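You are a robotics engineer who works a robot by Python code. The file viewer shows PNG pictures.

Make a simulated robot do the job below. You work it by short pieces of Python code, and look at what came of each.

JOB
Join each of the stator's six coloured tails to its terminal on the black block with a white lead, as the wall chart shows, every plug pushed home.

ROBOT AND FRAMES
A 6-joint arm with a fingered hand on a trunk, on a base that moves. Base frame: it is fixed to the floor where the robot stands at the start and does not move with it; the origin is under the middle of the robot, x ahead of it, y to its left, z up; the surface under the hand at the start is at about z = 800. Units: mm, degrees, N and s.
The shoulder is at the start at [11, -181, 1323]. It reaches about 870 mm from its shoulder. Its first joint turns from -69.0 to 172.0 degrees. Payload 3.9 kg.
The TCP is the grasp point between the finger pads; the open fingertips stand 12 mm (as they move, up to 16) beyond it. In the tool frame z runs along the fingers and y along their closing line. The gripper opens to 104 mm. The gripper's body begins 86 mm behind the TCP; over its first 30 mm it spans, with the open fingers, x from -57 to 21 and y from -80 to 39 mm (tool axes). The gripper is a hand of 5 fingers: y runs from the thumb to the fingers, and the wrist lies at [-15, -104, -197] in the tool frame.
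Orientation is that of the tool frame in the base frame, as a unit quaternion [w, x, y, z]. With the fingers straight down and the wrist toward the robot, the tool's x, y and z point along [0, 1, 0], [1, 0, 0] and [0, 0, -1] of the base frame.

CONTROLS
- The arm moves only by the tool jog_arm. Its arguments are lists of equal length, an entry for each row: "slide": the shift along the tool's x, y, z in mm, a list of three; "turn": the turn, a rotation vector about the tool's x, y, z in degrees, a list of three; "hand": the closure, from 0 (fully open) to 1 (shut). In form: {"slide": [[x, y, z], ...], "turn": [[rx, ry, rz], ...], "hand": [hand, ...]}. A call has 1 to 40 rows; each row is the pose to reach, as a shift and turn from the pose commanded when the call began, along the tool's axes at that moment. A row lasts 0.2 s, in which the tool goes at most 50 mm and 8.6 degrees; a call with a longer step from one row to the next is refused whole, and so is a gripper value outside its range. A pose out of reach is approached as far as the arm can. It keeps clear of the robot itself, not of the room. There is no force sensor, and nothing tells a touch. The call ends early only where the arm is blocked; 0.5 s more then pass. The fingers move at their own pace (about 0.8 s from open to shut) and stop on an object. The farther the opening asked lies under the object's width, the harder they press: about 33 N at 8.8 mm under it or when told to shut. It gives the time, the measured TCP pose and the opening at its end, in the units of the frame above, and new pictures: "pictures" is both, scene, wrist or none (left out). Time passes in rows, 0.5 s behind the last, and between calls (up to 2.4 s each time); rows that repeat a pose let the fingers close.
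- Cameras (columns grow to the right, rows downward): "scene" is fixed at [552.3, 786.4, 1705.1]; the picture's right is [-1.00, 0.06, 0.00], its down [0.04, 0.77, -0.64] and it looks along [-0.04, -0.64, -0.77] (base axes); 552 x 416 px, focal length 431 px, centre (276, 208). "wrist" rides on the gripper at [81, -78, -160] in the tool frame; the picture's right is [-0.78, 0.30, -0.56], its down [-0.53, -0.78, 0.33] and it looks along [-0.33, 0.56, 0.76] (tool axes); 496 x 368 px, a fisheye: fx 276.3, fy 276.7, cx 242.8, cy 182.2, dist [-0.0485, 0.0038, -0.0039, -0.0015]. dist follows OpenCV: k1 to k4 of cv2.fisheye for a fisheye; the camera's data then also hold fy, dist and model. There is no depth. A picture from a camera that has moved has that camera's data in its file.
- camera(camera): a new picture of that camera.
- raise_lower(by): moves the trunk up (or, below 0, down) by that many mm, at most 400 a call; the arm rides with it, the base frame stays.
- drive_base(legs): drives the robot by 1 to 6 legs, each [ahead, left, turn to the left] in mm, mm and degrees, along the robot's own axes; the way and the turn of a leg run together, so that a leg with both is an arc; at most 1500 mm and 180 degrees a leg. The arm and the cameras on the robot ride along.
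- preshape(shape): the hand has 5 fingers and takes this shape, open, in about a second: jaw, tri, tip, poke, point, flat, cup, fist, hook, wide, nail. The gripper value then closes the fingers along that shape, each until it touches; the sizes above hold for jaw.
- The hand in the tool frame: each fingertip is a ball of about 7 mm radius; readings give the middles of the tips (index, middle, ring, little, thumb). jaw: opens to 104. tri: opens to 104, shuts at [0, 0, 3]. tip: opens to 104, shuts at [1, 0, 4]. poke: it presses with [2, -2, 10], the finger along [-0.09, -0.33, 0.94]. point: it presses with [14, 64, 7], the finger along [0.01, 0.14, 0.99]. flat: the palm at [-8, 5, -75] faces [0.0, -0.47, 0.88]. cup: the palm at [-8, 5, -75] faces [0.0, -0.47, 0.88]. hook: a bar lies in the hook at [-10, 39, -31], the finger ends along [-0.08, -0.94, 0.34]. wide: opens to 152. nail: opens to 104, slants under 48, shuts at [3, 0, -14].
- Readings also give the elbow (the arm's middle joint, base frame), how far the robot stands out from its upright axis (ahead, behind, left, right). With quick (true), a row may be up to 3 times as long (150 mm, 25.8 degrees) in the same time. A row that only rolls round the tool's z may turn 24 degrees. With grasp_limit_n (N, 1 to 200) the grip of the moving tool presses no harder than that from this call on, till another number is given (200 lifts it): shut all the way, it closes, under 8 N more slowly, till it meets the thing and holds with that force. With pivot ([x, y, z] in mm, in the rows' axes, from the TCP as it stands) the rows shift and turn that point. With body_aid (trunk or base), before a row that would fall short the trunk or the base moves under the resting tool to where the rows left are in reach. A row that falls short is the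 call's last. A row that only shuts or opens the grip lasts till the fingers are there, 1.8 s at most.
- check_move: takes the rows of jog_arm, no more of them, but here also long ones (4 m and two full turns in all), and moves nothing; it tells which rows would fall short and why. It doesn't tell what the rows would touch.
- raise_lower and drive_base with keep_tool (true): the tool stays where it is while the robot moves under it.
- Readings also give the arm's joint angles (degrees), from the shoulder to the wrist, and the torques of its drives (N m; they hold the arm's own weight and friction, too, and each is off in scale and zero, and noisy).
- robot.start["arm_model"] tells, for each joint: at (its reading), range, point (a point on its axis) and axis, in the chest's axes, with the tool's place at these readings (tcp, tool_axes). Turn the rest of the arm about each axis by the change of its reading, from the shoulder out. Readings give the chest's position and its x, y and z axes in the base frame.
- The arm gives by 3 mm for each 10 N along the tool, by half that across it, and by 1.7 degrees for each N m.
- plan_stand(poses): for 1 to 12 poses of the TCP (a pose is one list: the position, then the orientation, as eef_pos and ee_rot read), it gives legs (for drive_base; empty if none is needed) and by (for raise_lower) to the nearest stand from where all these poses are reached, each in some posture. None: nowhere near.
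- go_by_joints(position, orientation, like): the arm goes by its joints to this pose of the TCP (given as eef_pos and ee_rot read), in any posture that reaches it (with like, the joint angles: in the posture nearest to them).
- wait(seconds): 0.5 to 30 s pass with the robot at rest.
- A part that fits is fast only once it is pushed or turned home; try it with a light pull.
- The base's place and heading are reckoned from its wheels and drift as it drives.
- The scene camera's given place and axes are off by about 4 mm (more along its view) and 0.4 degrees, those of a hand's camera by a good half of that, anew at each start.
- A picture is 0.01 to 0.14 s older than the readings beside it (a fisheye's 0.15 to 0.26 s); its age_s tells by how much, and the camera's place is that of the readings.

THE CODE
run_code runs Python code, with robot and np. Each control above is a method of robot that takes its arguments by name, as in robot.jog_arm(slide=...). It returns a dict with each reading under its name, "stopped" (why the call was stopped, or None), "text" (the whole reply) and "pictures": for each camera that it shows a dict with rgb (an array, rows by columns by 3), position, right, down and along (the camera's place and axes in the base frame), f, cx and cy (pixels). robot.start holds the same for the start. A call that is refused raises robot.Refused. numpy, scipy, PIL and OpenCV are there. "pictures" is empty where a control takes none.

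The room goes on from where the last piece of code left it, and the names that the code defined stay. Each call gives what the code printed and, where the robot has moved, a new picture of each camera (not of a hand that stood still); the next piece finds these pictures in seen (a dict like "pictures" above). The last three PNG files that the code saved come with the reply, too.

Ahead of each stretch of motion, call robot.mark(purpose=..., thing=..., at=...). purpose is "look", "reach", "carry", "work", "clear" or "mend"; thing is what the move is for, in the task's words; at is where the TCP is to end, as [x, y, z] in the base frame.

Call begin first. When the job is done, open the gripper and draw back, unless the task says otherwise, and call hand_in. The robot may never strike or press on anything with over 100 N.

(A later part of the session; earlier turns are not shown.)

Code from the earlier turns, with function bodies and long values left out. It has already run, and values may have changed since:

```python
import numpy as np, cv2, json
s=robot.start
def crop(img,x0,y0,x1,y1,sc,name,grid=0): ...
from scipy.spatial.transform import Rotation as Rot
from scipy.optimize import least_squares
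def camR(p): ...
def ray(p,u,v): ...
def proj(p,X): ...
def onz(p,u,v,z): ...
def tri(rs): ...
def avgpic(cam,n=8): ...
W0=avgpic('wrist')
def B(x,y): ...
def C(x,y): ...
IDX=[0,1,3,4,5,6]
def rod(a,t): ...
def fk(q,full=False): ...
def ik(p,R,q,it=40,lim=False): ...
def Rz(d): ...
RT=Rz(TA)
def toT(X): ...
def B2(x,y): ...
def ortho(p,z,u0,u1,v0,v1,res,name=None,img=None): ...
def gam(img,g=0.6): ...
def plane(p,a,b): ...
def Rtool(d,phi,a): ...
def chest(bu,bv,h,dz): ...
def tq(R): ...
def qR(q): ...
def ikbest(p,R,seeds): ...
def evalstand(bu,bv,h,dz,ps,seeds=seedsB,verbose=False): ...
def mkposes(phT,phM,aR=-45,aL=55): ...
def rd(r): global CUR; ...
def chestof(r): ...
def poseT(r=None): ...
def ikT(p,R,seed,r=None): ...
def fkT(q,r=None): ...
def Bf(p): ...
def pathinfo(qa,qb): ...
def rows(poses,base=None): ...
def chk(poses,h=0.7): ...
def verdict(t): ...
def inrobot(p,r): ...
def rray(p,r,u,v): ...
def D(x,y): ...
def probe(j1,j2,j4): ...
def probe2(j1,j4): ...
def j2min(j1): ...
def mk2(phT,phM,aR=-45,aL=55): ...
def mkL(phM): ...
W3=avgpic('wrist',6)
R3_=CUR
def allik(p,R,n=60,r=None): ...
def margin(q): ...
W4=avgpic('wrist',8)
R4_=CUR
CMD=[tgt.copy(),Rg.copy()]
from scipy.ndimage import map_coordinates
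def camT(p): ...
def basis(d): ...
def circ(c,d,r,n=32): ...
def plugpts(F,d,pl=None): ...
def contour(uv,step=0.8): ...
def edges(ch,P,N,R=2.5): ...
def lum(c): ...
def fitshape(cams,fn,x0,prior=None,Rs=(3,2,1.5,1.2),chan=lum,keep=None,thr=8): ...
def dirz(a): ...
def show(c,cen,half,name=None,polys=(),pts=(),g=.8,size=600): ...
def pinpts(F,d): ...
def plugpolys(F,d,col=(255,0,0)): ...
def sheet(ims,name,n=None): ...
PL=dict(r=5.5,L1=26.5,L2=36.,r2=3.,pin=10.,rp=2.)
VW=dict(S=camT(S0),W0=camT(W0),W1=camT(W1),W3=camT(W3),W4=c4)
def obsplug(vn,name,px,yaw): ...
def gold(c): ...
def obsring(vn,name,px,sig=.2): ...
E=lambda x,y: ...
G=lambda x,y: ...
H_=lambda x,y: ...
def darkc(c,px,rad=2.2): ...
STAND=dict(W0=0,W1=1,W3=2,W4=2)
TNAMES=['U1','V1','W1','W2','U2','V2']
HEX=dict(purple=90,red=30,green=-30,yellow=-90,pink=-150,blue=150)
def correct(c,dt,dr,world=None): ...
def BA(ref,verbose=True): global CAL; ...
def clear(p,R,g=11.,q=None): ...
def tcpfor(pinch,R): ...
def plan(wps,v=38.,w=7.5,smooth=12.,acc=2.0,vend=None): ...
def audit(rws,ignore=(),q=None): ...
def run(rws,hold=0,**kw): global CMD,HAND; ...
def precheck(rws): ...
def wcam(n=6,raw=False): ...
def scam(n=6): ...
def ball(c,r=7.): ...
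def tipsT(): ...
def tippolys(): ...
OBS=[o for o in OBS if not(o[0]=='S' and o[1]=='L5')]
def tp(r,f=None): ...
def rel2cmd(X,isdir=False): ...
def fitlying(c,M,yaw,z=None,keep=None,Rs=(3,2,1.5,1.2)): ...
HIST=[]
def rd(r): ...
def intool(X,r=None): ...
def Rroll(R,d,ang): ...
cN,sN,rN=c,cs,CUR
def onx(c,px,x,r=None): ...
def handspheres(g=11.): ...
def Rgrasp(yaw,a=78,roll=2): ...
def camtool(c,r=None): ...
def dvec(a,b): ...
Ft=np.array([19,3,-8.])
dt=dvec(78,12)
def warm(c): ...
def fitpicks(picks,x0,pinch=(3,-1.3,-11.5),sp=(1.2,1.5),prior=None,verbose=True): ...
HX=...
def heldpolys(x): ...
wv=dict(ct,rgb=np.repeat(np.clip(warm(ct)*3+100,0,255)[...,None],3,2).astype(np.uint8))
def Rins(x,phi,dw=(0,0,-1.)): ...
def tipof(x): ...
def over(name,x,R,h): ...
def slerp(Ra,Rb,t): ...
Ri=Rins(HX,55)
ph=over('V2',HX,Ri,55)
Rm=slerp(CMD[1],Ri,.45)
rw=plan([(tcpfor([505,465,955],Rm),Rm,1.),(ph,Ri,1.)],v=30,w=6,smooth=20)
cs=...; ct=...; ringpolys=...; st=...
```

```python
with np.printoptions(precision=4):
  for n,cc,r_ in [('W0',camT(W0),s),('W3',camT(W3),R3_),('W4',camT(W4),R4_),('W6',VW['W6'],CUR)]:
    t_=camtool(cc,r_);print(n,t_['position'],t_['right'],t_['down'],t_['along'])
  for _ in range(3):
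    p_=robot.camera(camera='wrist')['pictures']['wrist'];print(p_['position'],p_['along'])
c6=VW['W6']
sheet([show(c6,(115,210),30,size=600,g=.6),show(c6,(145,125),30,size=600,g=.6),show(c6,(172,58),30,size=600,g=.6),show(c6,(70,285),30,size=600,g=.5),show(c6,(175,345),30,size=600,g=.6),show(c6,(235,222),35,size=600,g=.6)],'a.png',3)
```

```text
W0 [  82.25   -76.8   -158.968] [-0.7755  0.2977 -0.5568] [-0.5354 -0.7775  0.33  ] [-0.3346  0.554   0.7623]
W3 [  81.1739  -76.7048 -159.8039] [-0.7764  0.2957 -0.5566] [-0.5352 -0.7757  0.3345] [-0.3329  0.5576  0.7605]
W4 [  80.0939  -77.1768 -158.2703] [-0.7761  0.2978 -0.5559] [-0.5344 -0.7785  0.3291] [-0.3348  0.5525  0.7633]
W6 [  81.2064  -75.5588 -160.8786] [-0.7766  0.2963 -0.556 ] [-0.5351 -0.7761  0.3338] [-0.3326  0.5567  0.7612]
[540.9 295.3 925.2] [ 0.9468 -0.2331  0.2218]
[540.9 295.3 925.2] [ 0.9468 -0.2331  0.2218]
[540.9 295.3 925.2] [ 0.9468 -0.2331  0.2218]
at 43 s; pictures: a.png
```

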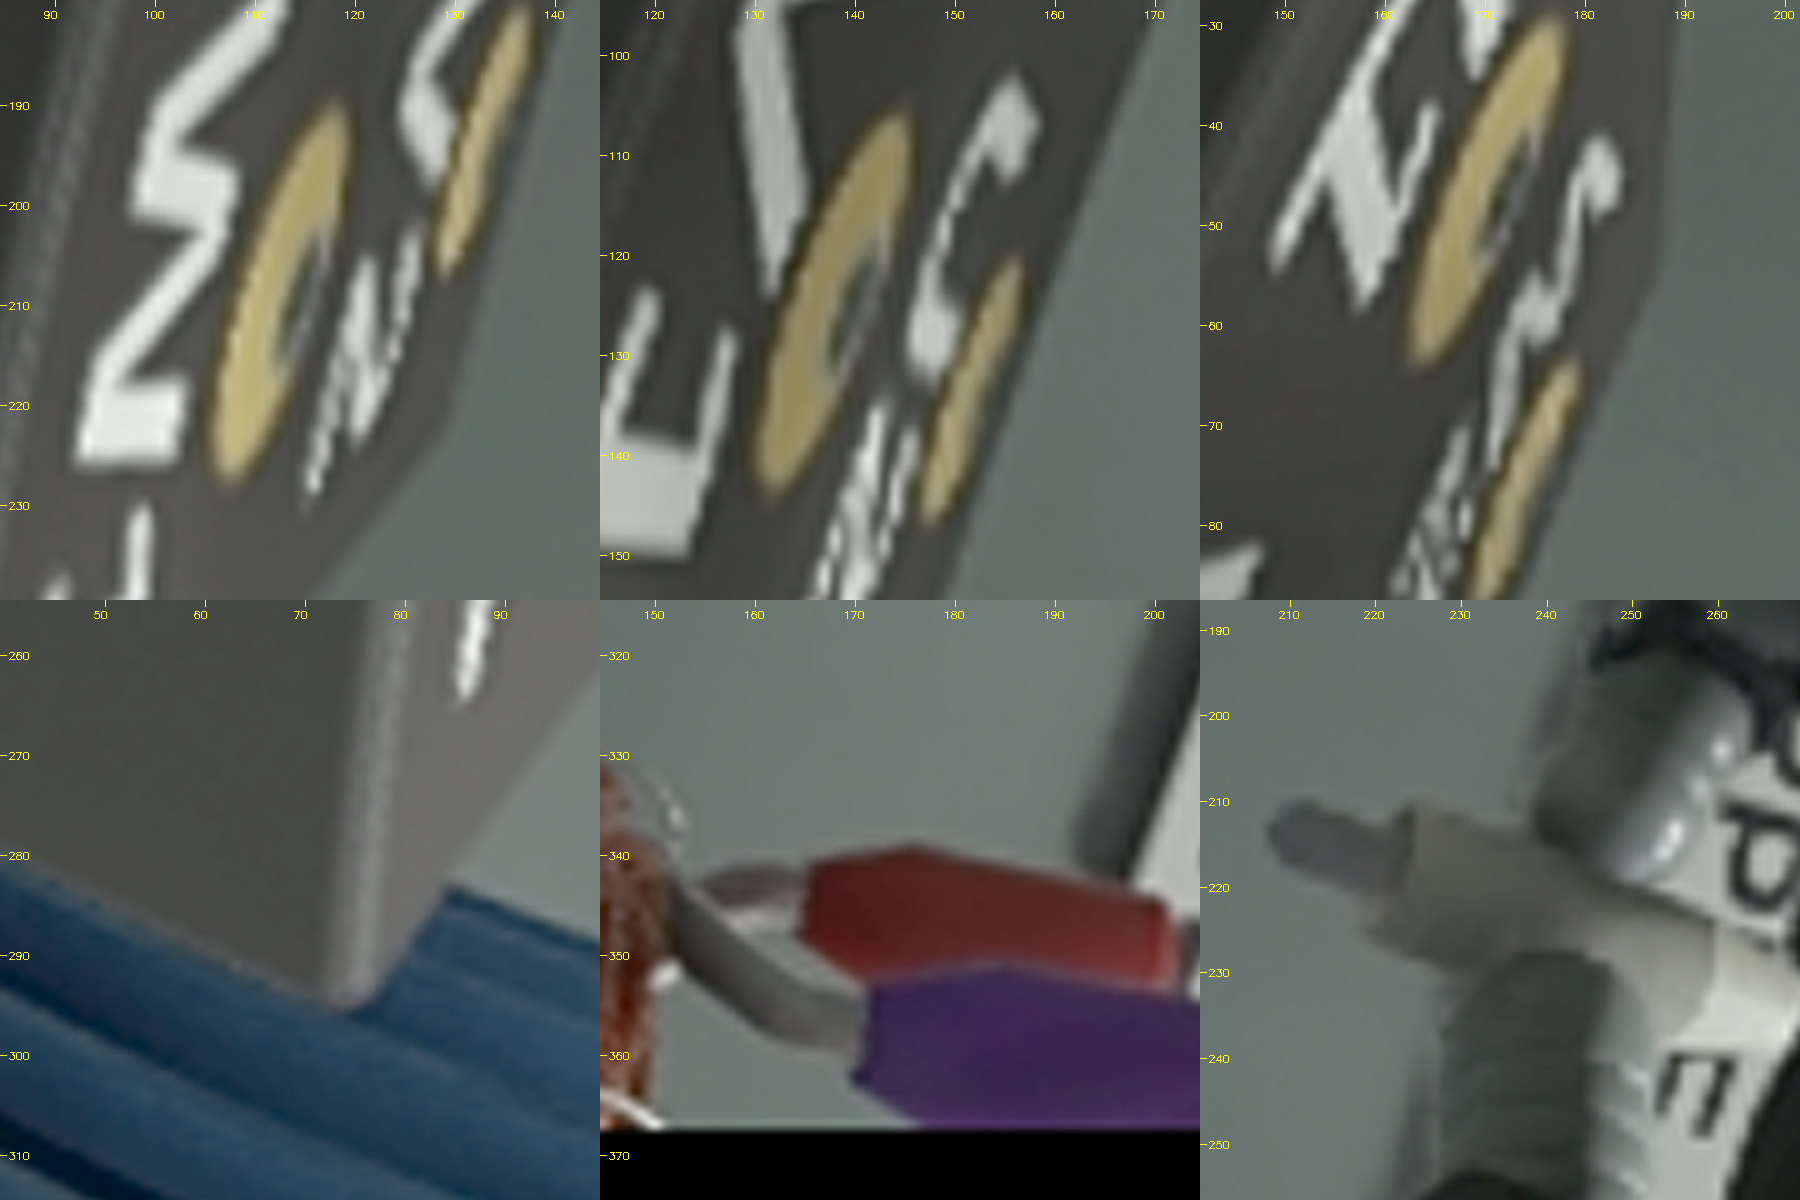

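```python
UP=np.array([0,0,1.])
def ringshift(c,X,px=None,r=9.0,chan=gold,Rs=(2.5,2,1.5,1.2)):
    """centre pixel of a horizontal ring near X, fitted by shifting across the line of sight"""
    if px is not None:
        o,d=ray(c,*px);X=o+d*np.linalg.norm(X-o)
    a,b=basis(X-c['position'])
    x=fitshape([c],lambda x:np.vstack([circ(X+a*x[0]+b*x[1]+[0,0,dz],UP,x[2]) for dz in (0,-.4)]),[0,0,r],Rs=Rs,chan=chan,prior=lambda x:[(x[2]-r)*.5])
    return proj(c,X+a*x[0]+b*x[1]),x[2],fitshape.rms,fitshape.n[0]
def gold(c): a=c['rgb'].astype(float);return (a[...,0]+a[...,1])/2-a[...,2]
c=correct(VW['W6'],CAL['mt'][:3],CAL['mt'][3:]);c=correct(c,np.zeros(3),np.zeros(3),(np.array([0,0,-3.5]),[0,0,0],c['position']))
for k,px in dict(W1=(112.7,208.5),V2=(133,193),V1=(138,124.5),U2=(151.7,133.5),U1=(170.5,46.5),W2=(174,76)).items():
    uv,rr,rms,n=ringshift(c,CAL['pts'][k],px,chan=gold);print(k,uv,uv-px,round(rr,2),round(rms,2),n);OBS.append(('W6',k,uv,.2))
import inspect
VSIG=np.array([.8,.8,.8,.15,.15,.15])
def BA(ref,verbose=True):
    global CAL
    vns=[v for v in VW if v[0]=='W' and any(o[0]==v for o in OBS)];stands=sorted({STAND[v] for v in vns}-{ref})
    free=sorted({o[1] for o in OBS if o[1] not in HEX and o[1] not in TNAMES})
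    P={};x0=[]
    def add(k,v): P[k]=slice(len(x0),len(x0)+len(v));x0.extend(v)
    add('sc',CAL['sc']);add('mt',CAL['mt']);add('zp',[805.]);add('blk',[617,400,898,-.8,40,52]);add('hex',[616,201,984,-.8,57])
    for k in HEX: add('d'+k,[0,0,0])
    for st in stands: add(('st',st),[0,0,0])
    for v in vns: add(v,[0]*6)
    for k in free:
        o=[o for o in OBS if o[1]==k][0];add(k,list(onz(VW[o[0]],*o[2],805.)[:2]))
    def build(x):
        cams={'S':correct(VW['S'],x[P['sc']][:3],x[P['sc']][3:])}
        for v in vns:
            c=correct(VW[v],x[P['mt']][:3],x[P['mt']][3:]);e=x[P[v]];c=correct(c,np.zeros(3),np.zeros(3),(e[:3],e[3:],c['position']+60*c['along']))
            if STAND[v]!=ref: e=x[P[('st',STAND[v])]];c=correct(c,np.zeros(3),np.zeros(3),(np.r_[e[:2],0],[0,0,e[2]],np.array([-50,200,0.])))
            cams[v]=c
        pts={k:np.r_[x[P[k]],x[P['zp']]] for k in free}
        b=x[P['blk']]
        for i,k in enumerate(TNAMES): pts[k]=b[:3]+Rz(b[3])@[(i//3-.5)*b[5],(1-i%3)*b[4],0]
        h=x[P['hex']]
        for k,a in HEX.items(): pts[k]=h[:3]+h[4]*dirz(a+h[3])+x[P['d'+k]]
        return cams,pts
    def res(x,split=False):
        cams,pts=build(x);o=[(proj(cams[v],pts[k])-uv)/sg for v,k,uv,sg in OBS]
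        if split: return o
        o+=[x[P['sc']]/[8,8,8,.7,.7,.7],x[P['mt']]/[2,2,2.5,.25,.25,.25]]
        o+=[x[P[v]]/VSIG for v in vns]+[x[P[('st',st)]]/[4,4,.5] for st in stands]+[x[P['d'+k]]/[.3,.3,.2] for k in HEX]
        return np.concatenate(o)
    so=least_squares(res,np.array(x0,float),loss='soft_l1',f_scale=1.5);x=so.x;cams,pts=build(x)
    sd=np.sqrt(np.diag(np.linalg.inv(so.jac.T@so.jac)))
    CAL=dict(sc=x[P['sc']],mt=x[P['mt']],pts=pts,zp=x[P['zp']][0],cams=cams)
    if verbose:
        with np.printoptions(precision=2):
            for k in ['sc','mt','zp','blk','hex']+[('st',st) for st in stands]+vns[-4:]: print(k,x[P[k]],'+-',sd[P[k]])
            rr=res(x,True);print('big',[(o[0],o[1],np.round(e,1)) for o,e in zip(OBS,rr) if np.abs(e).max()>2.5],'rms',np.sqrt(np.mean(np.square(rr))))
    return CAL
# the upright view of the block from the nail preshape as well
VW['W7']=correct(cN,np.zeros(3),-CAL['mt'][3:]);VW['W7']=correct(VW['W7'],-CAL['mt'][:3],np.zeros(3));STAND['W7']=2
for k in ('W2','U2','V2','U1','V1'):
    uv,rr,rms,n=ringshift(cN,CAL['pts'][k],Rs=(4,3,2,1.5,1.2));print(k,uv,uv-proj(cN,CAL['pts'][k]),round(rr,2),round(rms,2),n);OBS.append(('W7',k,uv,.25))
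for n_ in ('L1','L3','L0'): 
    M=CAL['pts'][n_];x=fitshape([cN],lambda x:plugpts(np.r_[x[:2],CAL['zp']]+17*dirz(x[2]),dirz(x[2])),[M[0],M[1],91],chan=warm);print(n_,x-np.r_[M[:2],0],fitshape.rms,fitshape.n)
    if n_!='L1': OBS.append(('W7',n_,proj(cN,np.r_[x[:2],CAL['zp']]),.4))
BA(2);print({k:CAL['pts'][k] for k in TNAMES})
```

```text
W1 [113.1 209.1] [0.4 0.6] 8.12 0.21 68
V2 [133.  193.7] [0.  0.7] 8.3 0.42 59
V1 [138.5 124.9] [0.5 0.4] 8.15 0.19 74
U2 [152.  133.6] [0.3 0.1] 8.21 0.46 59
U1 [170.8  46.5] [ 0.3 -0. ] 8.1 0.18 63
W2 [173.9  76.4] [-0.1  0.4] 8.26 0.44 60
W2 [372.9  97.5] [0.5 1.6] 8.54 0.12 42
U2 [394.  124.9] [0.2 1.1] 8.48 0.15 40
V2 [411.2 150. ] [0. 1.] 8.47 0.11 32
U1 [374.  129.8] [0.8 1.7] 8.46 0.11 53
V1 [397.  159.8] [0.3 1.2] 8.5 0.13 49
L1 [ 0.6 -2.3 94.8] 0.3233193241546157 [72]
L3 [ 1.  -3.  88.2] 0.39910217095252026 [91]
L0 [-1.6 -2.8 89.8] 0.42305812360000244 [75]
sc [-4.65 -8.09  2.87  0.38  0.28  0.51] +- [3.9  3.51 2.45 0.21 0.23 0.13]
mt [ 0.15  3.73 -3.56 -0.19  0.14  0.02] +- [0.76 1.1  1.14 0.1  0.1  0.1 ]
zp [807.75] +- [1.22]
blk [615.25 399.42 900.59  -0.79  40.    51.99] +- [1.45 0.93 0.91 0.13 0.15 0.25]
hex [614.78 199.6  986.41  -0.83  56.84] +- [1.54 1.29 0.99 0.26 0.31]
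('st', 0) [ 0.85 -2.45 -0.45] +- [1.86 2.86 0.25]
('st', 1) [ 0.35 -0.03 -0.19] +- [1.54 2.14 0.19]
W4 [ 0.54 -0.86 -0.58 -0.09  0.02 -0.04] +- [0.61 0.74 0.6  0.12 0.11 0.09]
W5 [ 0.09  1.03 -0.26  0.07  0.06 -0.02] +- [0.52 0.69 0.63 0.11 0.11 0.09]
W6 [-0.19 -0.31 -0.03 -0.09 -0.09  0.02] +- [0.65 0.72 0.74 0.11 0.12 0.13]
W7 [-0.72  0.58  0.57  0.05 -0.09 -0.08] +- [0.58 0.67 0.59 0.12 0.12 0.11]
big [] rms 0.40701479492440606
{'U1': array([589.8, 439.8, 900.6]), 'V1': array([589.3, 399.8, 900.6]), 'W1': array([588.7, 359.8, 900.6]), 'W2': array([641.8, 439.1, 900.6]), 'U2': array([641.2, 399.1, 900.6]), 'V2': array([640.7, 359.1, 900.6])}
at 43 s; pictures: none, as the robot has not moved
```

```python
MS=[camtool(cc,r_) for cc,r_ in [(camT(W0),s),(camT(W3),R3_),(camT(W4),R4_),(VW['W6'],CUR),(VW['W7'],rN)]]
def mount():
    pos=(np.sum([m['position'] for m in MS],0)+4*np.array([81,-78,-160.]))/(len(MS)+4)
    U,_,V=np.linalg.svd(np.mean([camR(m) for m in MS],0));R=U@V
    o=dict(MS[0]);o['position']=pos;o['right'],o['down'],o['along']=R.T
    return correct(o,CAL['mt'][:3],CAL['mt'][3:])
CT=mount();print(CT['position'],[m['position'] for m in MS])
def incam(c): return dict(CT,rgb=c['rgb'])
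def camfrom(p,R,rgb=None):
    o=dict(CT);o['position']=p+R@CT['position'];o['right'],o['down'],o['along']=(R@camR(CT)).T
    if rgb is not None:o['rgb']=rgb
    return o
def toolfrom(c):
    R=camR(c)@camR(CT).T;return c['position']-R@CT['position'],R
SC=CAL['cams']['S']
r38=[h for h in HIST if abs(h['time']-38.1)<.05][0]
st38=camtool(SC,r38)
HX0=fitpicks([(CT,'tip',(207.7,215),.5),(CT,'face',(222,219.6),.6),(CT,'rear',(272,234.5),1.5),(CT,'side',(230,213.2),.4),(CT,'side',(230,230.6),.4),(CT,'side',(254,237.3),.4),(CT,'side',(256,221),.4),(st38,'tip',(253.8,330.3),.7),(st38,'face',(255.3,325.2),.7),(st38,'axis',(258.6,312),.7)],HX,pinch=(3.5,-1.4,-12))
c6=incam(VW['W6'])
show(c6,(240,222),36,'a.png',polys=heldpolys(HX0),size=900,g=.6)
p6,R6=toolfrom(CAL['cams']['W6']);print('vision tool',p6,'cmd',CMD[0],'read',poseT()[0],np.degrees(Rot.from_matrix(R6@CMD[1].T).as_rotvec()))
print('tip - V2',p6+R6@tipof(HX0)-CAL['pts']['V2'],'dir',np.degrees(R6@dvec(*HX0[3:])))
```

```text
[  80.   -82.2 -161.1] [array([  82.3,  -76.8, -159. ]), array([  81.2,  -76.7, -159.8]), array([  80.1,  -77.2, -158.3]), array([  81.2,  -75.6, -160.9]), array([  79.8,  -77.8, -157.5])]
held [16.8 -5.8 -8.8 77.2 -9.6] +- [0.7 0.8 1.5 4.3 1.8] tip [26.4 -7.5 -6.6] grip from face 14.3 res [ 0.3  0.3  0.4 -0.1 -0.7 -0.6 -0.   0.3  0.2  0.1 -0.5  0.8 -0.5  1.7 -1.3  1.7 -0.1]
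vision tool [652.9 356.6 976.3] cmd [652.8 354.8 976.7] read [653.1 354.2 975.9] [-0.   0.1  0.2]
tip - V2 [-0.4  1.9 50.8] dir [ -1.4   0.3 -57.3]
at 43 s; pictures: a.png
```

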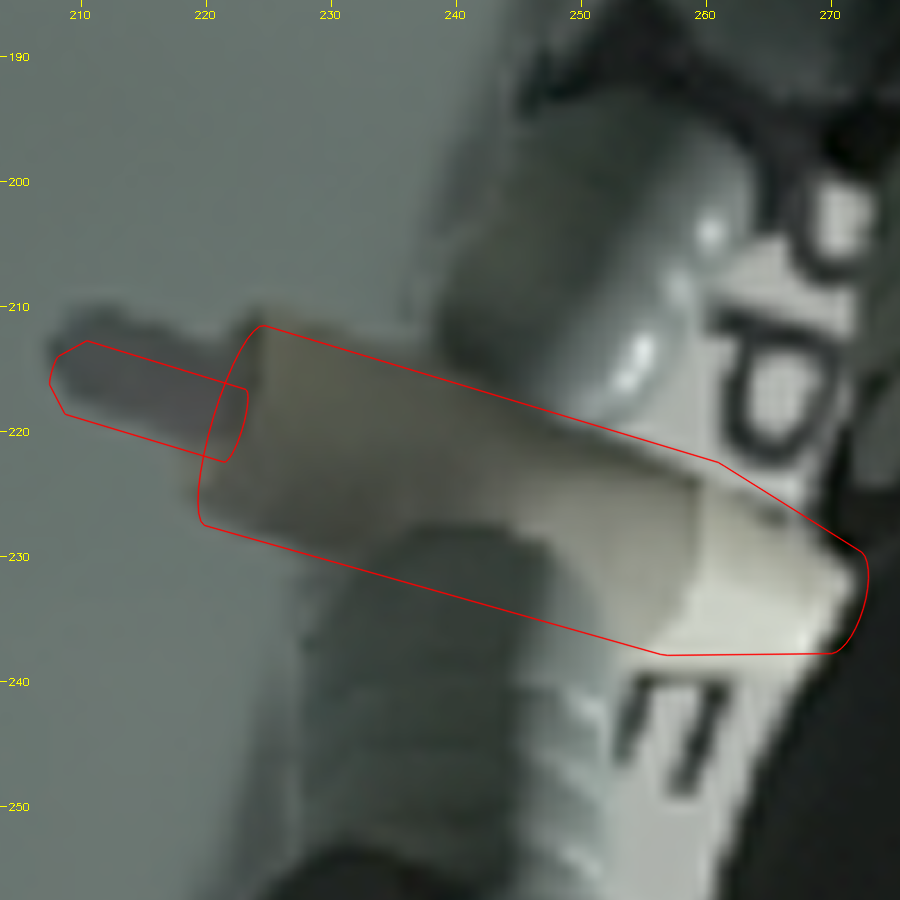

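```python
def avgf(cam,n=24):
    return np.mean([robot.camera(camera=cam)['pictures'][cam]['rgb'].astype(float) for _ in range(n)],0)
def stretch(rgb,box,lo=2,hi=80):
    x0,y0,x1,y1=box;v=rgb[y0:y1,x0:x1].mean(2);a,b=np.percentile(v,[lo,hi]);return np.clip((rgb-a*.85)/(b-a*.85)*230,0,255).astype(np.uint8)
fr=avgf('wrist');cc=dict(CT,rgb=stretch(fr,(205,205,235,235),1,95))
fts=np.mean([h['fingertips'] for h in HIST[-2:]],0);print(fts[[0,4]])
HX1=fitpicks([(CT,'tip',(207.3,212.9),.3),(CT,'face',(221.5,217.9),.4),(CT,'rear',(272,235.5),1.5),(CT,'side',(228,211.5),.3),(CT,'side',(224,228.5),.3),(CT,'side',(254,238.6),.4),(CT,'side',(256,222.5),.3)],HX0,pinch=(3.5,-1.4,-12),prior=(HX0,np.array([3,3,1.5,4,6])))
bl=[(ball(fts[i],6.9),(0,255,255)) for i in (0,4)]
sheet([show(cc,(222,220),20,size=800,g=1),show(dict(CT,rgb=stretch(fr,(205,200,260,240),1,90)),(240,222),36,polys=heldpolys(HX1)+bl+[(circ(HX1[:3],dvec(*HX1[3:]),5.5),(255,128,0))],size=800,g=1)],'a.png')
```

```text
[[  3.8   9.4 -12.9]
 [  3.5 -12.5 -14.7]]
held [17.6 -5.2 -8.6 76.7 -5.3] +- [0.4 0.5 1.  3.  1.4] tip [27.3 -6.1 -6.3] grip from face 14.8 res [ 0.1 -0.1 -0.1  0.8 -1.5  0.2  0.9  1.5 -0.4 -0.7  2.  -0.1  0.3  0.2  0.1 -0.1  0.7]
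at 43 s; pictures: a.png
```

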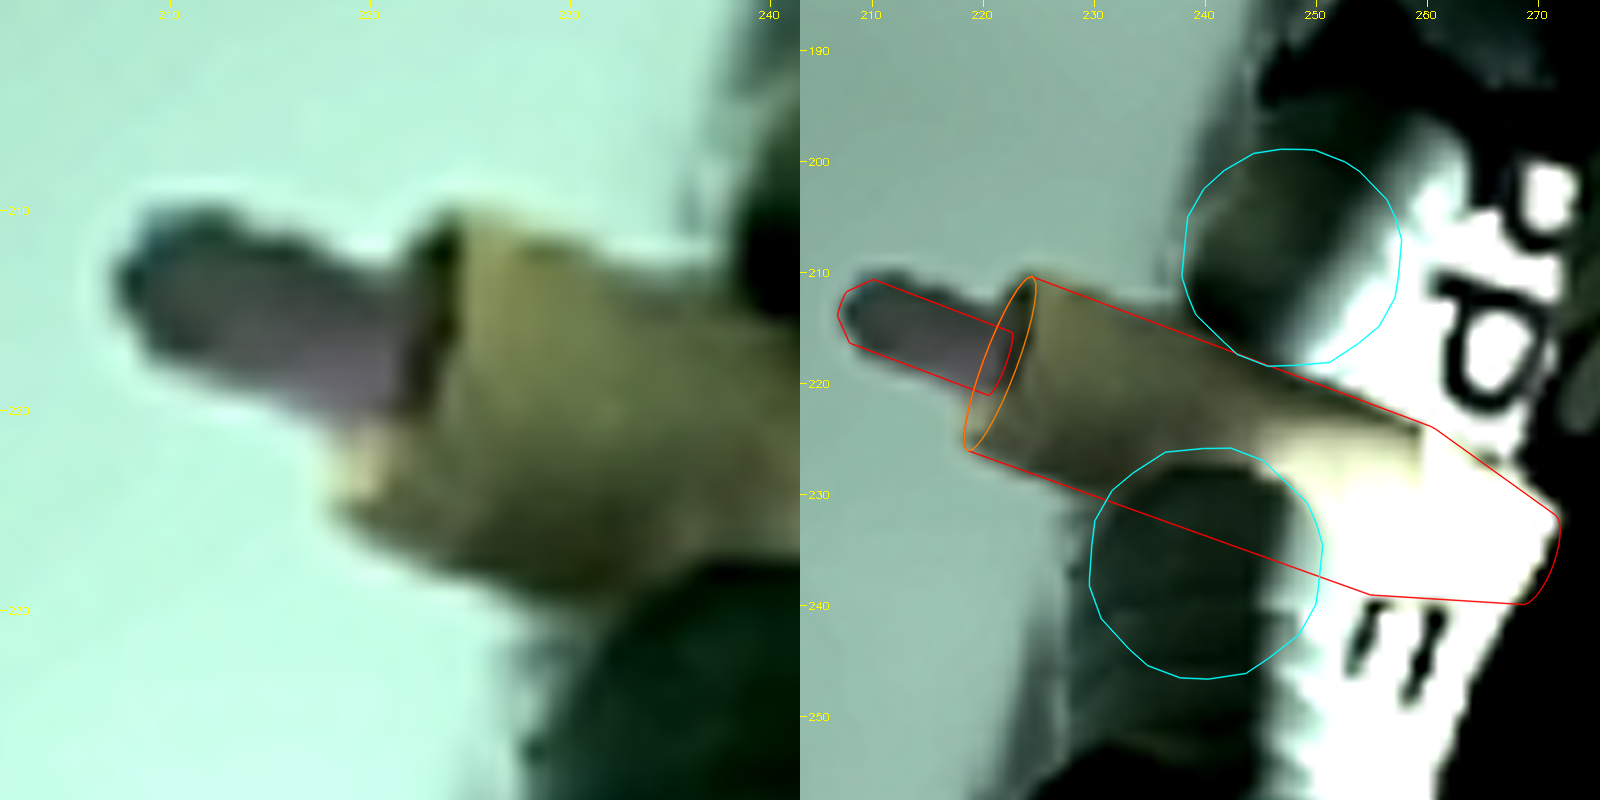

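```python
HX=HX1.copy();rr_=HX[:3]-CT['position'];HX[:3]+=1.8*rr_/np.linalg.norm(rr_);print(HX)
# offset between the tool pose seen by the camera and the commanded one
def visoff(c):
    p,R=toolfrom(c);Q=R@CMD[1].T;return p-CMD[0],Q
OFF=visoff(CAL['cams']['W6']);print(OFF[0])
def cmdfor(name,h,phi,dxy=(0,0),dw=(0,0,-1.)):
    R=Rins(HX,phi,dw);p=over(name,HX,R,h)+np.r_[dxy,0];return p-OFF[0],OFF[1].T@R
robot.mark(purpose='carry',thing="first white lead's plug to terminal V2",at=Bf(cmdfor('V2',-10,55)[0]))
pa,Ra=cmdfor('V2',25,55);pb,Rb=cmdfor('V2',3,55)
rw=plan([(pa,Ra,1.),(pb,Rb,1.)],v=12,smooth=3,acc=2.5);audit(rw+[(pb-[0,0,14],Rb,1.)]);run(rw,hold=1)
cA=incam(avgpic('wrist',10));csA=scam(8);rA=CUR
cw=camfrom(CMD[0]+OFF[0],OFF[1]@CMD[1],cA['rgb'])
def heldV(): 
    p,R=CMD[0]+OFF[0],OFF[1]@CMD[1];return plugpolys(p+R@HX[:3],R@dvec(*HX[3:]))
show(cw,(248,184),248,'a.png',polys=heldV()+ringpolys(['V2','red','purple']),size=1240,g=.55)
```

```text
[17.  -4.4 -7.1 76.7 -5.3]
[ 0.   1.8 -0.4]
8 rows; joint margins [ 59.   29.6  27.4  97.7  62.7 124.8] end q [ -0.8  36.8  52.4 -66.3 -46.9  47.2] | near: {'block': (7.5, 'row7', 's15')}
t 44.7 T [651.2 354.3 928.1] gap 5.3 q [ -3.2  38.   57.8 -62.1 -49.   43.3] stop None
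   meas-cmd [-0.1  0.7 -1.2] rot [-0.1 -0.1 -0. ] tips [4.3, 9.3, -13.3] [2.4, -13.0, -16.7] tau [ 7.  13.6  5.2 -0.5 -0.7  0.1]
at 45 s; pictures: scene, wrist, a.png
```

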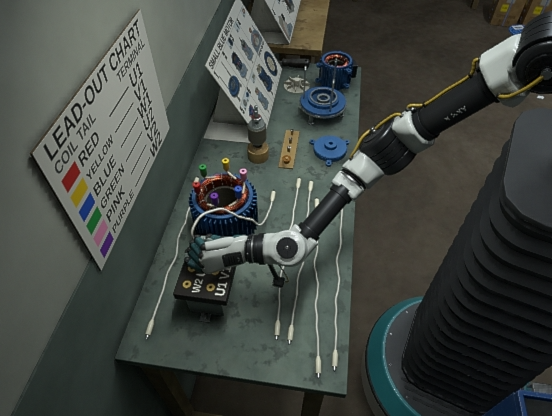

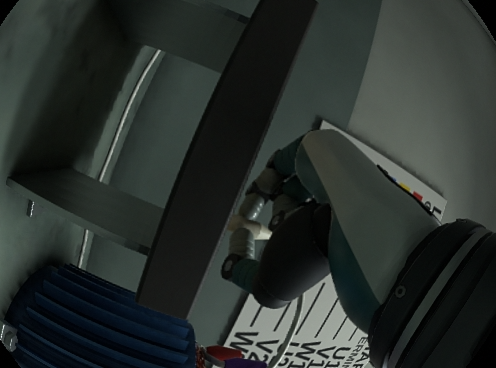

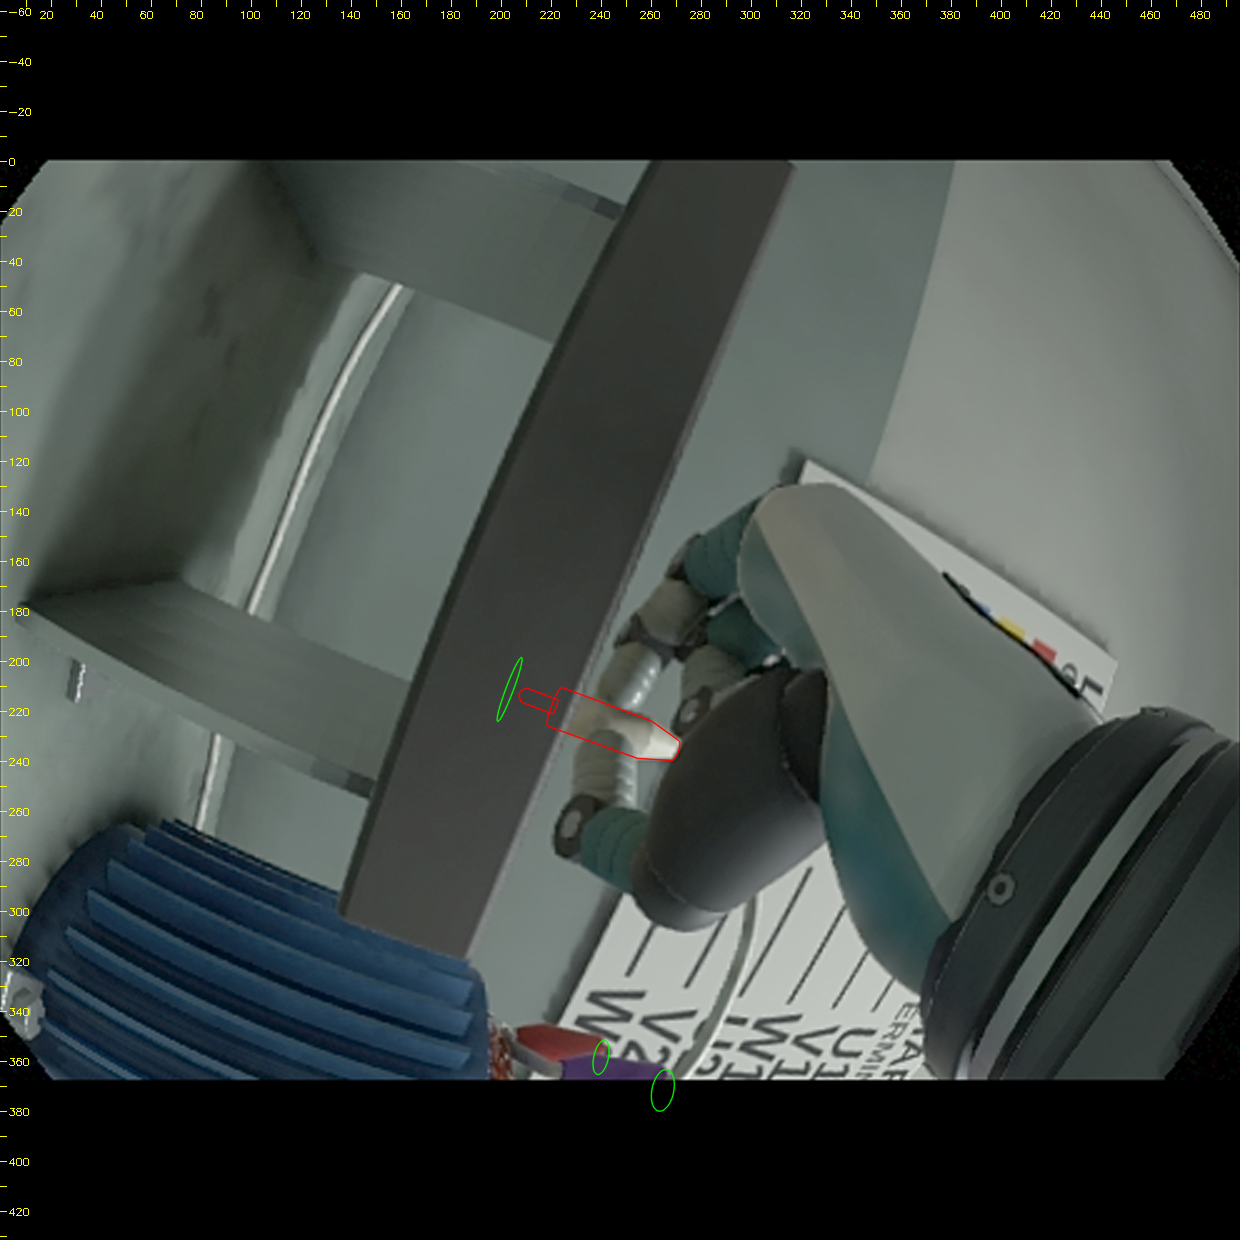

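```python
def edgez(c,u=551.,vs=(380,395,410,425,440),z0=899.5):
    """apparent height of the block's front top edge for a camera in table axes"""
    ch=lum(c);out=[]
    for v in vs:
        uu=u+(v-400)*0.0138;zs=np.arange(z0-7,z0+7,.05);uv=proj(c,np.c_[np.full_like(zs,uu),np.full_like(zs,v),zs])
        if uv.min()<2: continue
        val=map_coordinates(ch,[uv[:,1],uv[:,0]],order=1);g=np.abs(val[8:]-val[:-8]);out.append(zs[4+g.argmax()])
    return np.array(out)
def viscam(rgb): return camfrom(CMD[0]+OFF[0],OFF[1]@CMD[1],rgb)
e0=edgez(viscam(cA['rgb']));print('edge',e0)
robot.mark(purpose='work',thing="push the plug home in terminal V2",at=Bf(cmdfor('V2',-10,55)[0]))
p0=CMD[0].copy();run([(p0-[0,0,z],CMD[1],1.) for z in (1.5,3,4.5,6,7)],hold=1)
cB=incam(avgpic('wrist',10));print('edge',edgez(viscam(cB['rgb'])),'(lower = hand held up)')
sheet([show(cA,(245,225),36,polys=heldpolys(HX),size=700,g=.6),show(cB,(245,225),36,polys=heldpolys(HX),size=700,g=.6)],'a.png')
```

```text
edge [906.2 899.7 899.9 899.7 898.8]
t 46.4 T [651.9 353.6 922.3] gap 5.2 q [ -2.4  37.6  55.8 -63.6 -48.1  44.7] stop None
   meas-cmd [ 0.7 -0.   0. ] rot [-0.1 -0.1 -0. ] tips [8.8, 7.0, -14.0] [1.5, -11.9, -15.9] tau [ 5.7 11.6  4.3 -0.1 -0.6  0.1]
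edge [905.5 905.4 905.2 899.  899. ] (lower = hand held up)
at 47 s; pictures: scene, wrist, a.png
```

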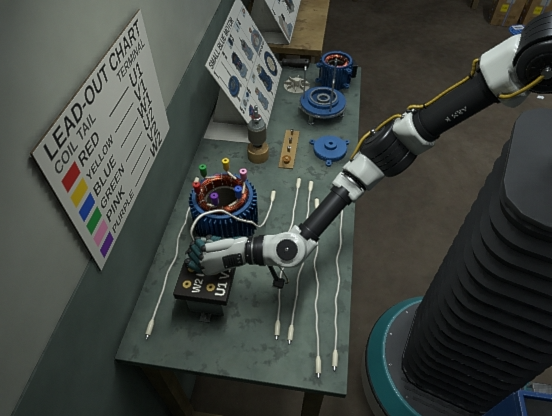

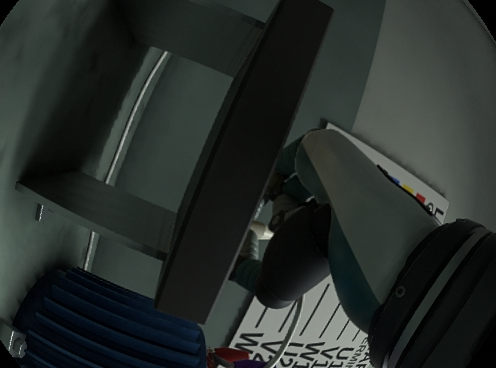

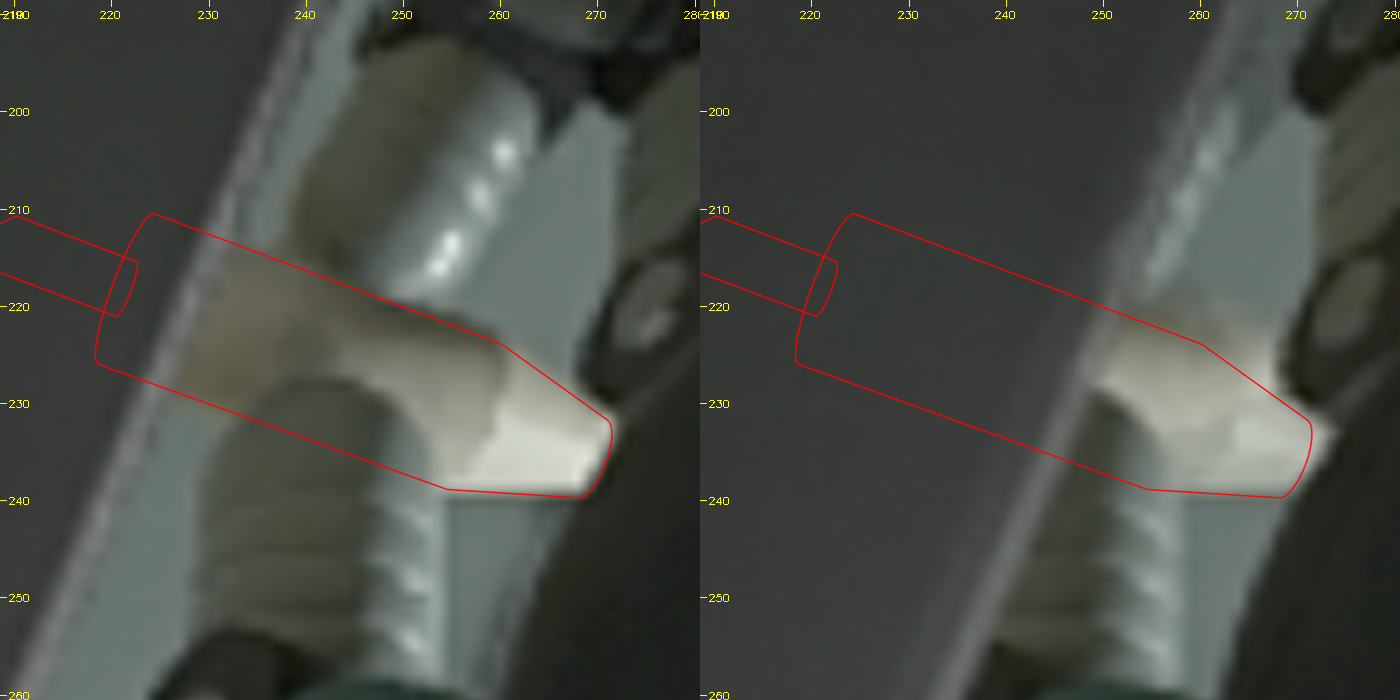

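```python
csB=scam(16);rB=CUR
def tipsV():
    p,R=CMD[0]+OFF[0],OFF[1]@CMD[1];return [(ball(p+R@np.array(f)),(0,255,255)) for f in fts[[0,4]]]
sheet([show(csB,(198,243),24,size=800,g=.6),show(csB,(198,243),24,polys=heldV()+ringpolys()+tipsV(),size=800,g=.6)],'a.png')
sheet([show(cA,(190,315),20,size=500,g=.5),show(cA,(310,10),20,size=500,g=.5),show(cA,(140,298),20,size=500,g=.5)],'b.png')
for h in HIST[-4:]: print(h['time'],h['fingertips'][0],h['fingertips'][4],h['finger_gap'])
```

```text
38.1 [3.4, 9.4, -12.6] [3.5, -12.5, -14.7] 5.5
42.6 [4.3, 9.3, -13.3] [3.5, -12.5, -14.7] 5.3
44.7 [4.3, 9.3, -13.3] [2.4, -13.0, -16.7] 5.3
46.4 [8.8, 7.0, -14.0] [1.5, -11.9, -15.9] 5.2
at 47 s; pictures: a.png, b.png
```

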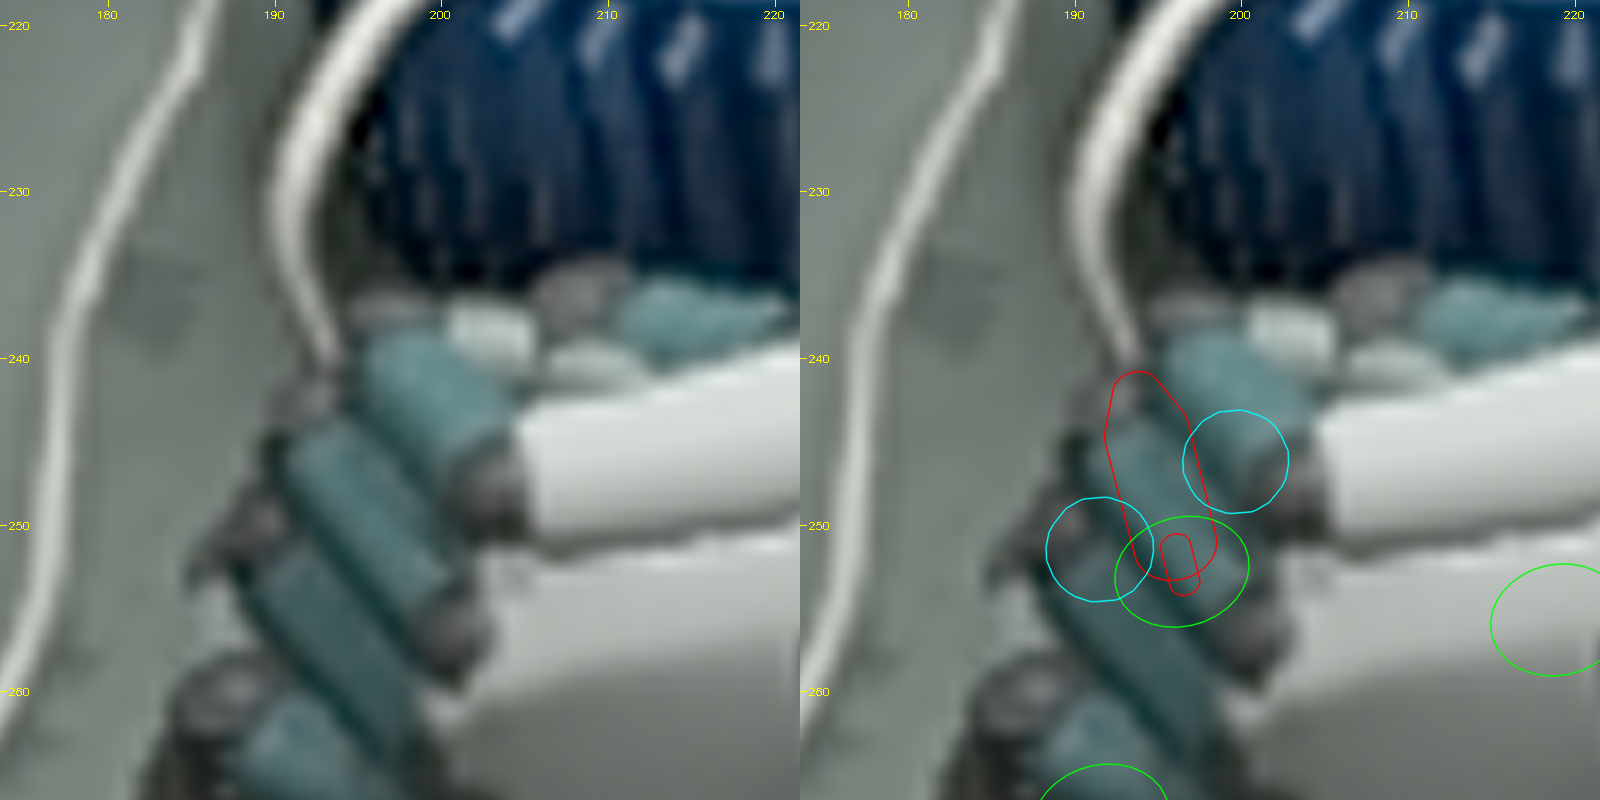

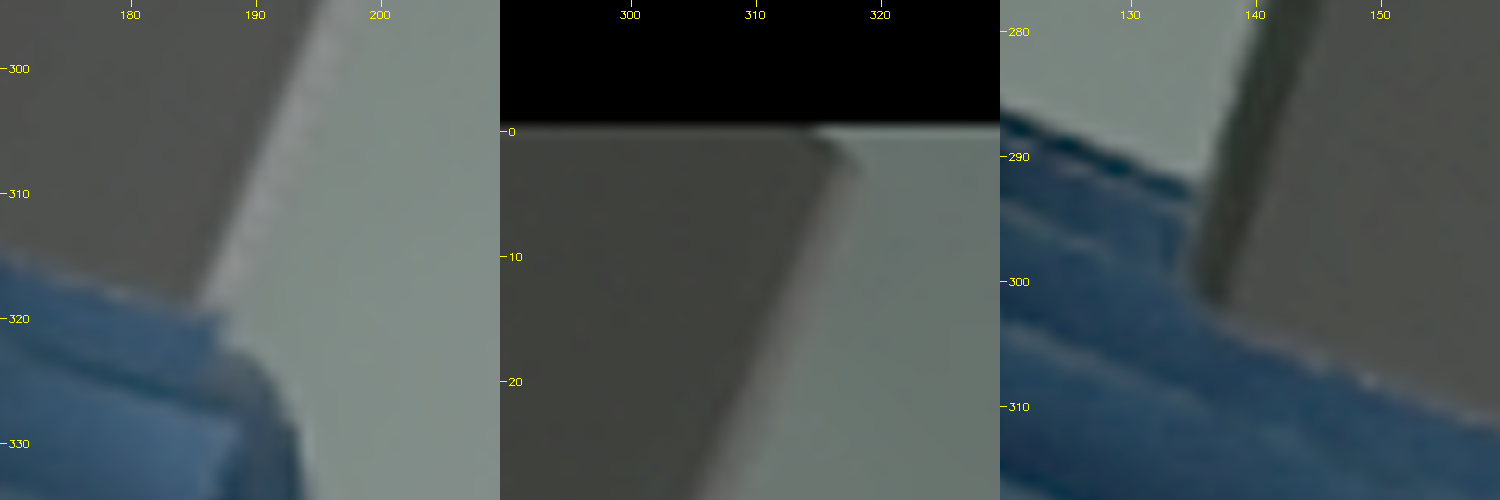

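```python
def axisline(p,R,x,s0=-36,s1=-75): 
    d=R@dvec(x[3],x[4]);F=p+R@x[:3];return [(np.array([F+d*s0,F+d*s1]),(0,255,0))]+plugpolys(F,d)
pA,RA=pb+OFF[0],OFF[1]@Rb
sheet([show(dict(SC,rgb=cs['rgb']),(192,220),16,polys=axisline(p6,R6,HX),size=600,g=.7),show(csA,(194,233),16,polys=axisline(pA,RA,HX),size=600,g=.7),show(csB,(194,235),16,polys=axisline(pA-[0,0,4],RA,HX),size=600,g=.7)],'a.png')
ims=[]
for a_ in (77,81,85):
    x=fitpicks([(CT,'tip',(207.3,212.9),.3),(CT,'face',(221.3,217.9),.4),(CT,'side',(228,211.5),.3),(CT,'side',(224,228.5),.3),(CT,'side',(254,238.6),.4),(CT,'side',(256,222.5),.3)],HX,pinch=(3.5,-2.8,-10.2),sp=(.5,.8),prior=(np.r_[HX[:3],a_,-5],np.array([9,9,9,.1,9])))
    ims.append(show(cc,(219,219),13,polys=[(circ(x[:3],dvec(*x[3:]),5.6),(255,0,0))],size=600,g=1))
sheet(ims,'b.png')
```

```text
held [17.1 -4.4 -6.9 77.  -5.4] +- [0.3 0.3 0.6 0.1 0.4] tip [26.8 -5.3 -4.7] grip from face 14.1 res [-0.  -0.2 -0.1  0.6  1.2  1.7 -0.2 -0.3  0.6 -0.2  0.   0.   0.   0.  -0. ]
held [17.5 -4.9 -7.9 81.  -7.2] +- [0.3 0.3 0.6 0.1 0.4] tip [27.3 -6.1 -6.3] grip from face 14.4 res [ 0.1 -0.2 -0.2  0.6  1.   1.6 -0.1 -0.2  0.6 -0.1  0.1 -0.  -0.1  0.  -0.2]
held [18.  -5.4 -8.9 85.  -8.9] +- [0.3 0.3 0.6 0.1 0.4] tip [27.8 -6.9 -8. ] grip from face 14.8 res [ 0.3 -0.1 -0.5  0.5  0.9  1.5  0.  -0.1  0.6 -0.1  0.1 -0.1 -0.2 -0.  -0.4]
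at 47 s; pictures: a.png, b.png
```

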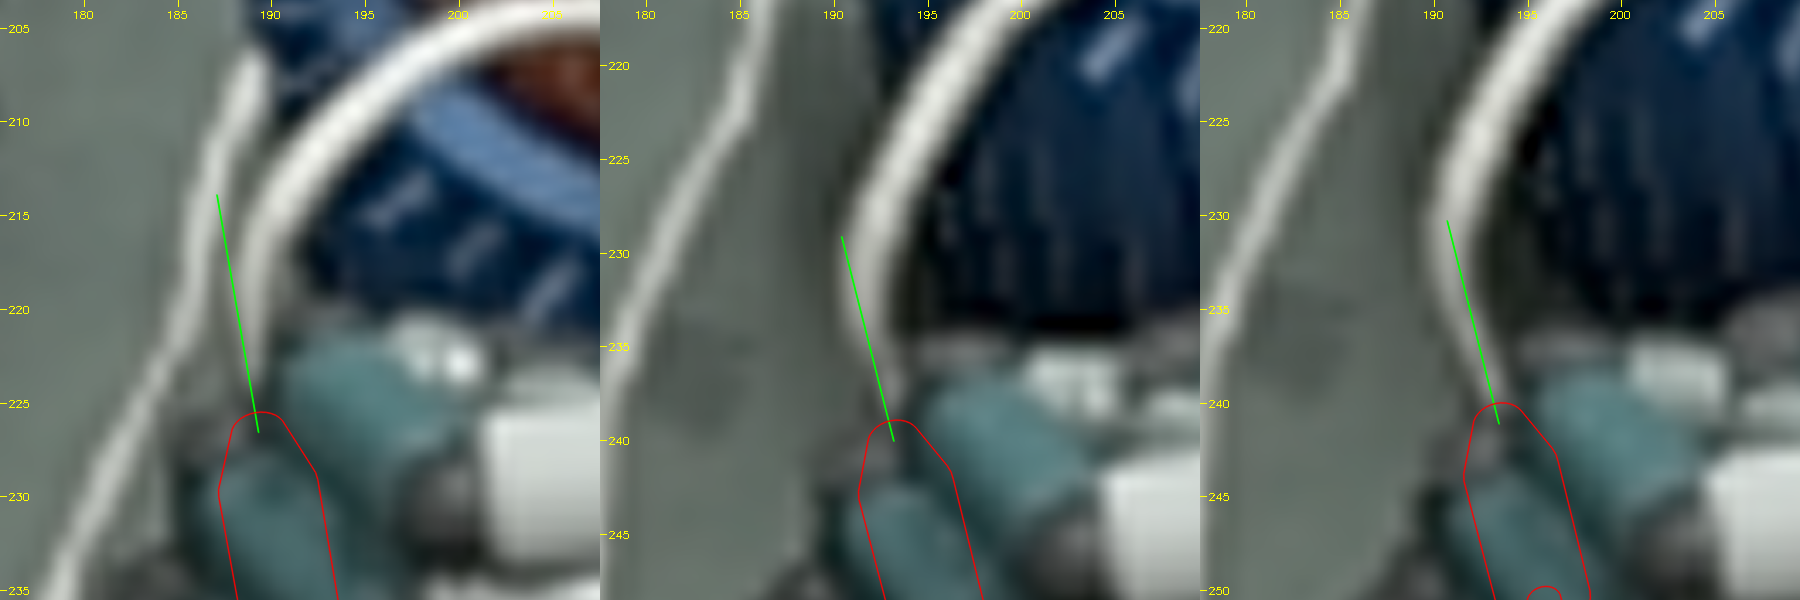

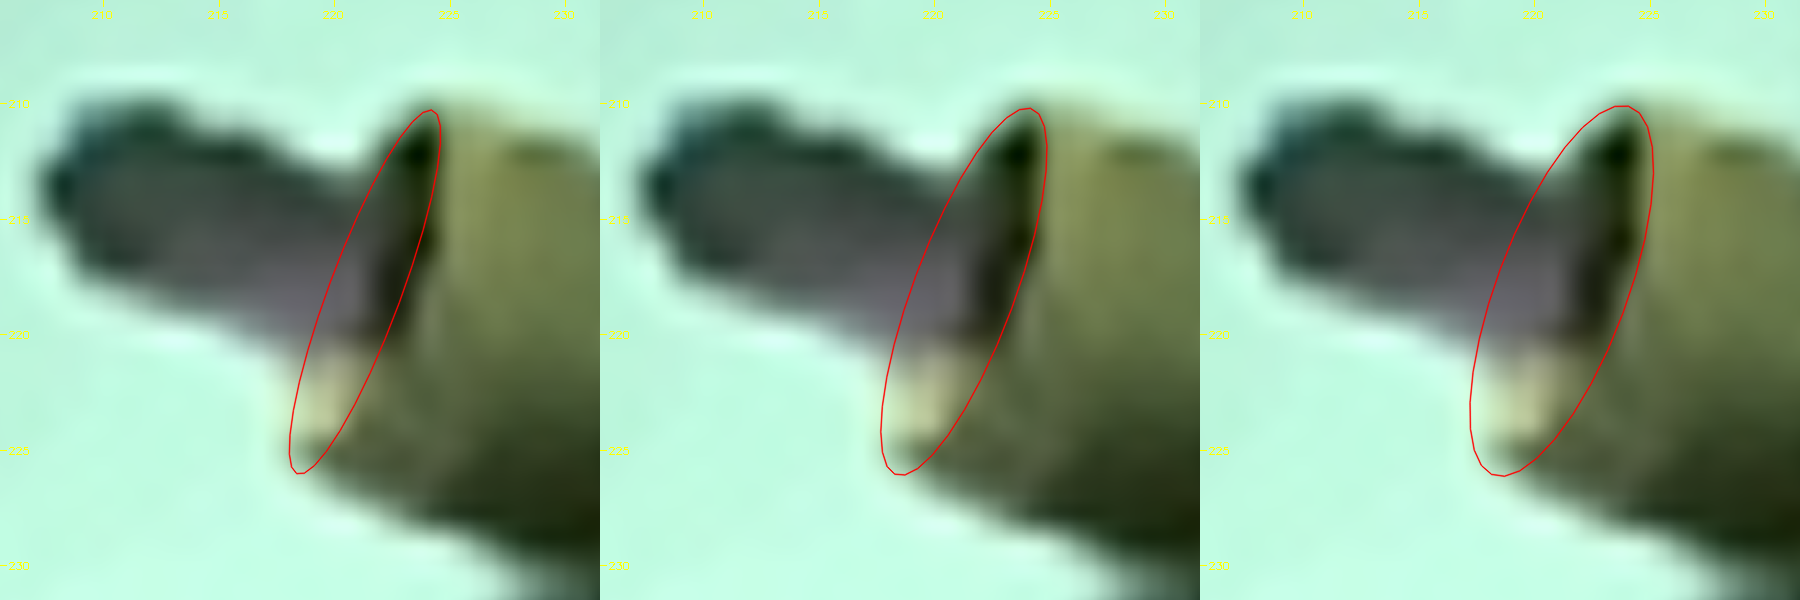

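```python
def jac(r):
    q=np.array(r['joint angles']);cp,cR=chestof(r);p,R,pts,axs=fk(q,True)
    return (RT.T@cR@np.cross(axs,p-pts).T)/1000.
def force(r,r0):
    J=jac(r);dt=np.array(r['joint torques'])[IDX]-np.array(r0['joint torques'])[IDX]
    w=1/np.array([.4,.4,.25,.1,.1,.06]);Fz=-(J[2]*w)@(dt*w)/((J[2]*w)@(J[2]*w))
    A=np.vstack([-(J.T*w[:,None]),np.diag([1/3,1/3,1/30])]);F=np.linalg.lstsq(A,np.r_[dt*w,0,0,0],rcond=None)[0]
    return round(float(Fz),1),F
with np.printoptions(precision=2): print(jac(rB),np.array(rB['joint torques'])-np.array(rA['joint torques']),force(rB,rA))
```

```text
[[ 0.13  0.4  -0.08  0.01 -0.01 -0.01]
 [ 0.4  -0.11  0.37 -0.11  0.19  0.02]
 [ 0.33  0.53  0.24 -0.14 -0.12 -0.03]] [-1.3  -2.03 -0.07 -0.93  0.43  0.14  0.05] (3.0, array([1.5 , 0.95, 2.61]))
at 47 s; pictures: none, as the robot has not moved
```

```python
def edgez(c,u=551.,vs=(350,425,440,455),z0=899.5):
    ch=lum(c);out=[]
    for v in vs:
        uu=u+(v-400)*0.0138;zs=np.arange(z0-6,z0+3,.05);uv=proj(c,np.c_[np.full_like(zs,uu),np.full_like(zs,v),zs])
        if uv.min()<2: out.append(np.nan);continue
        val=map_coordinates(ch,[uv[:,1],uv[:,0]],order=1);g=np.abs(val[8:]-val[:-8]);out.append(zs[4+g.argmax()])
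    return np.array(out)
p0=CMD[0].copy();run([(p0-[0,0,z],CMD[1],1.) for z in (1,2,3)],hold=1)
cC=incam(avgpic('wrist',10));csC=scam(10);rC=CUR;print('edge',edgez(viscam(cC['rgb'])),'force',force(CUR,rA))
sheet([show(cB,(262,230),36,polys=heldpolys(HX),size=600,g=.55),show(cC,(262,230),36,polys=heldpolys(HX),size=600,g=.55),show(csB,(196,238),24,size=600,g=.7),show(csC,(196,238),24,size=600,g=.7)],'a.png',2)
```

```text
t 47.8 T [652.1 353.7 921.8] gap 4.4 q [ -2.1  37.5  55.2 -64.2 -47.9  45.1] stop None
   meas-cmd [0.9 0.1 2.5] rot [-0.  -0.1  0.2] tips [4.2, 7.2, -13.4] [0.0, -12.7, -15.9] tau [ 5.8 10.1  4.3  0.2  0.3  0.2]
edge [895.8 895.9 896.  896. ] force (5.8, array([ 0.1, -1.3,  6. ]))
at 48 s; pictures: scene, wrist, a.png
```

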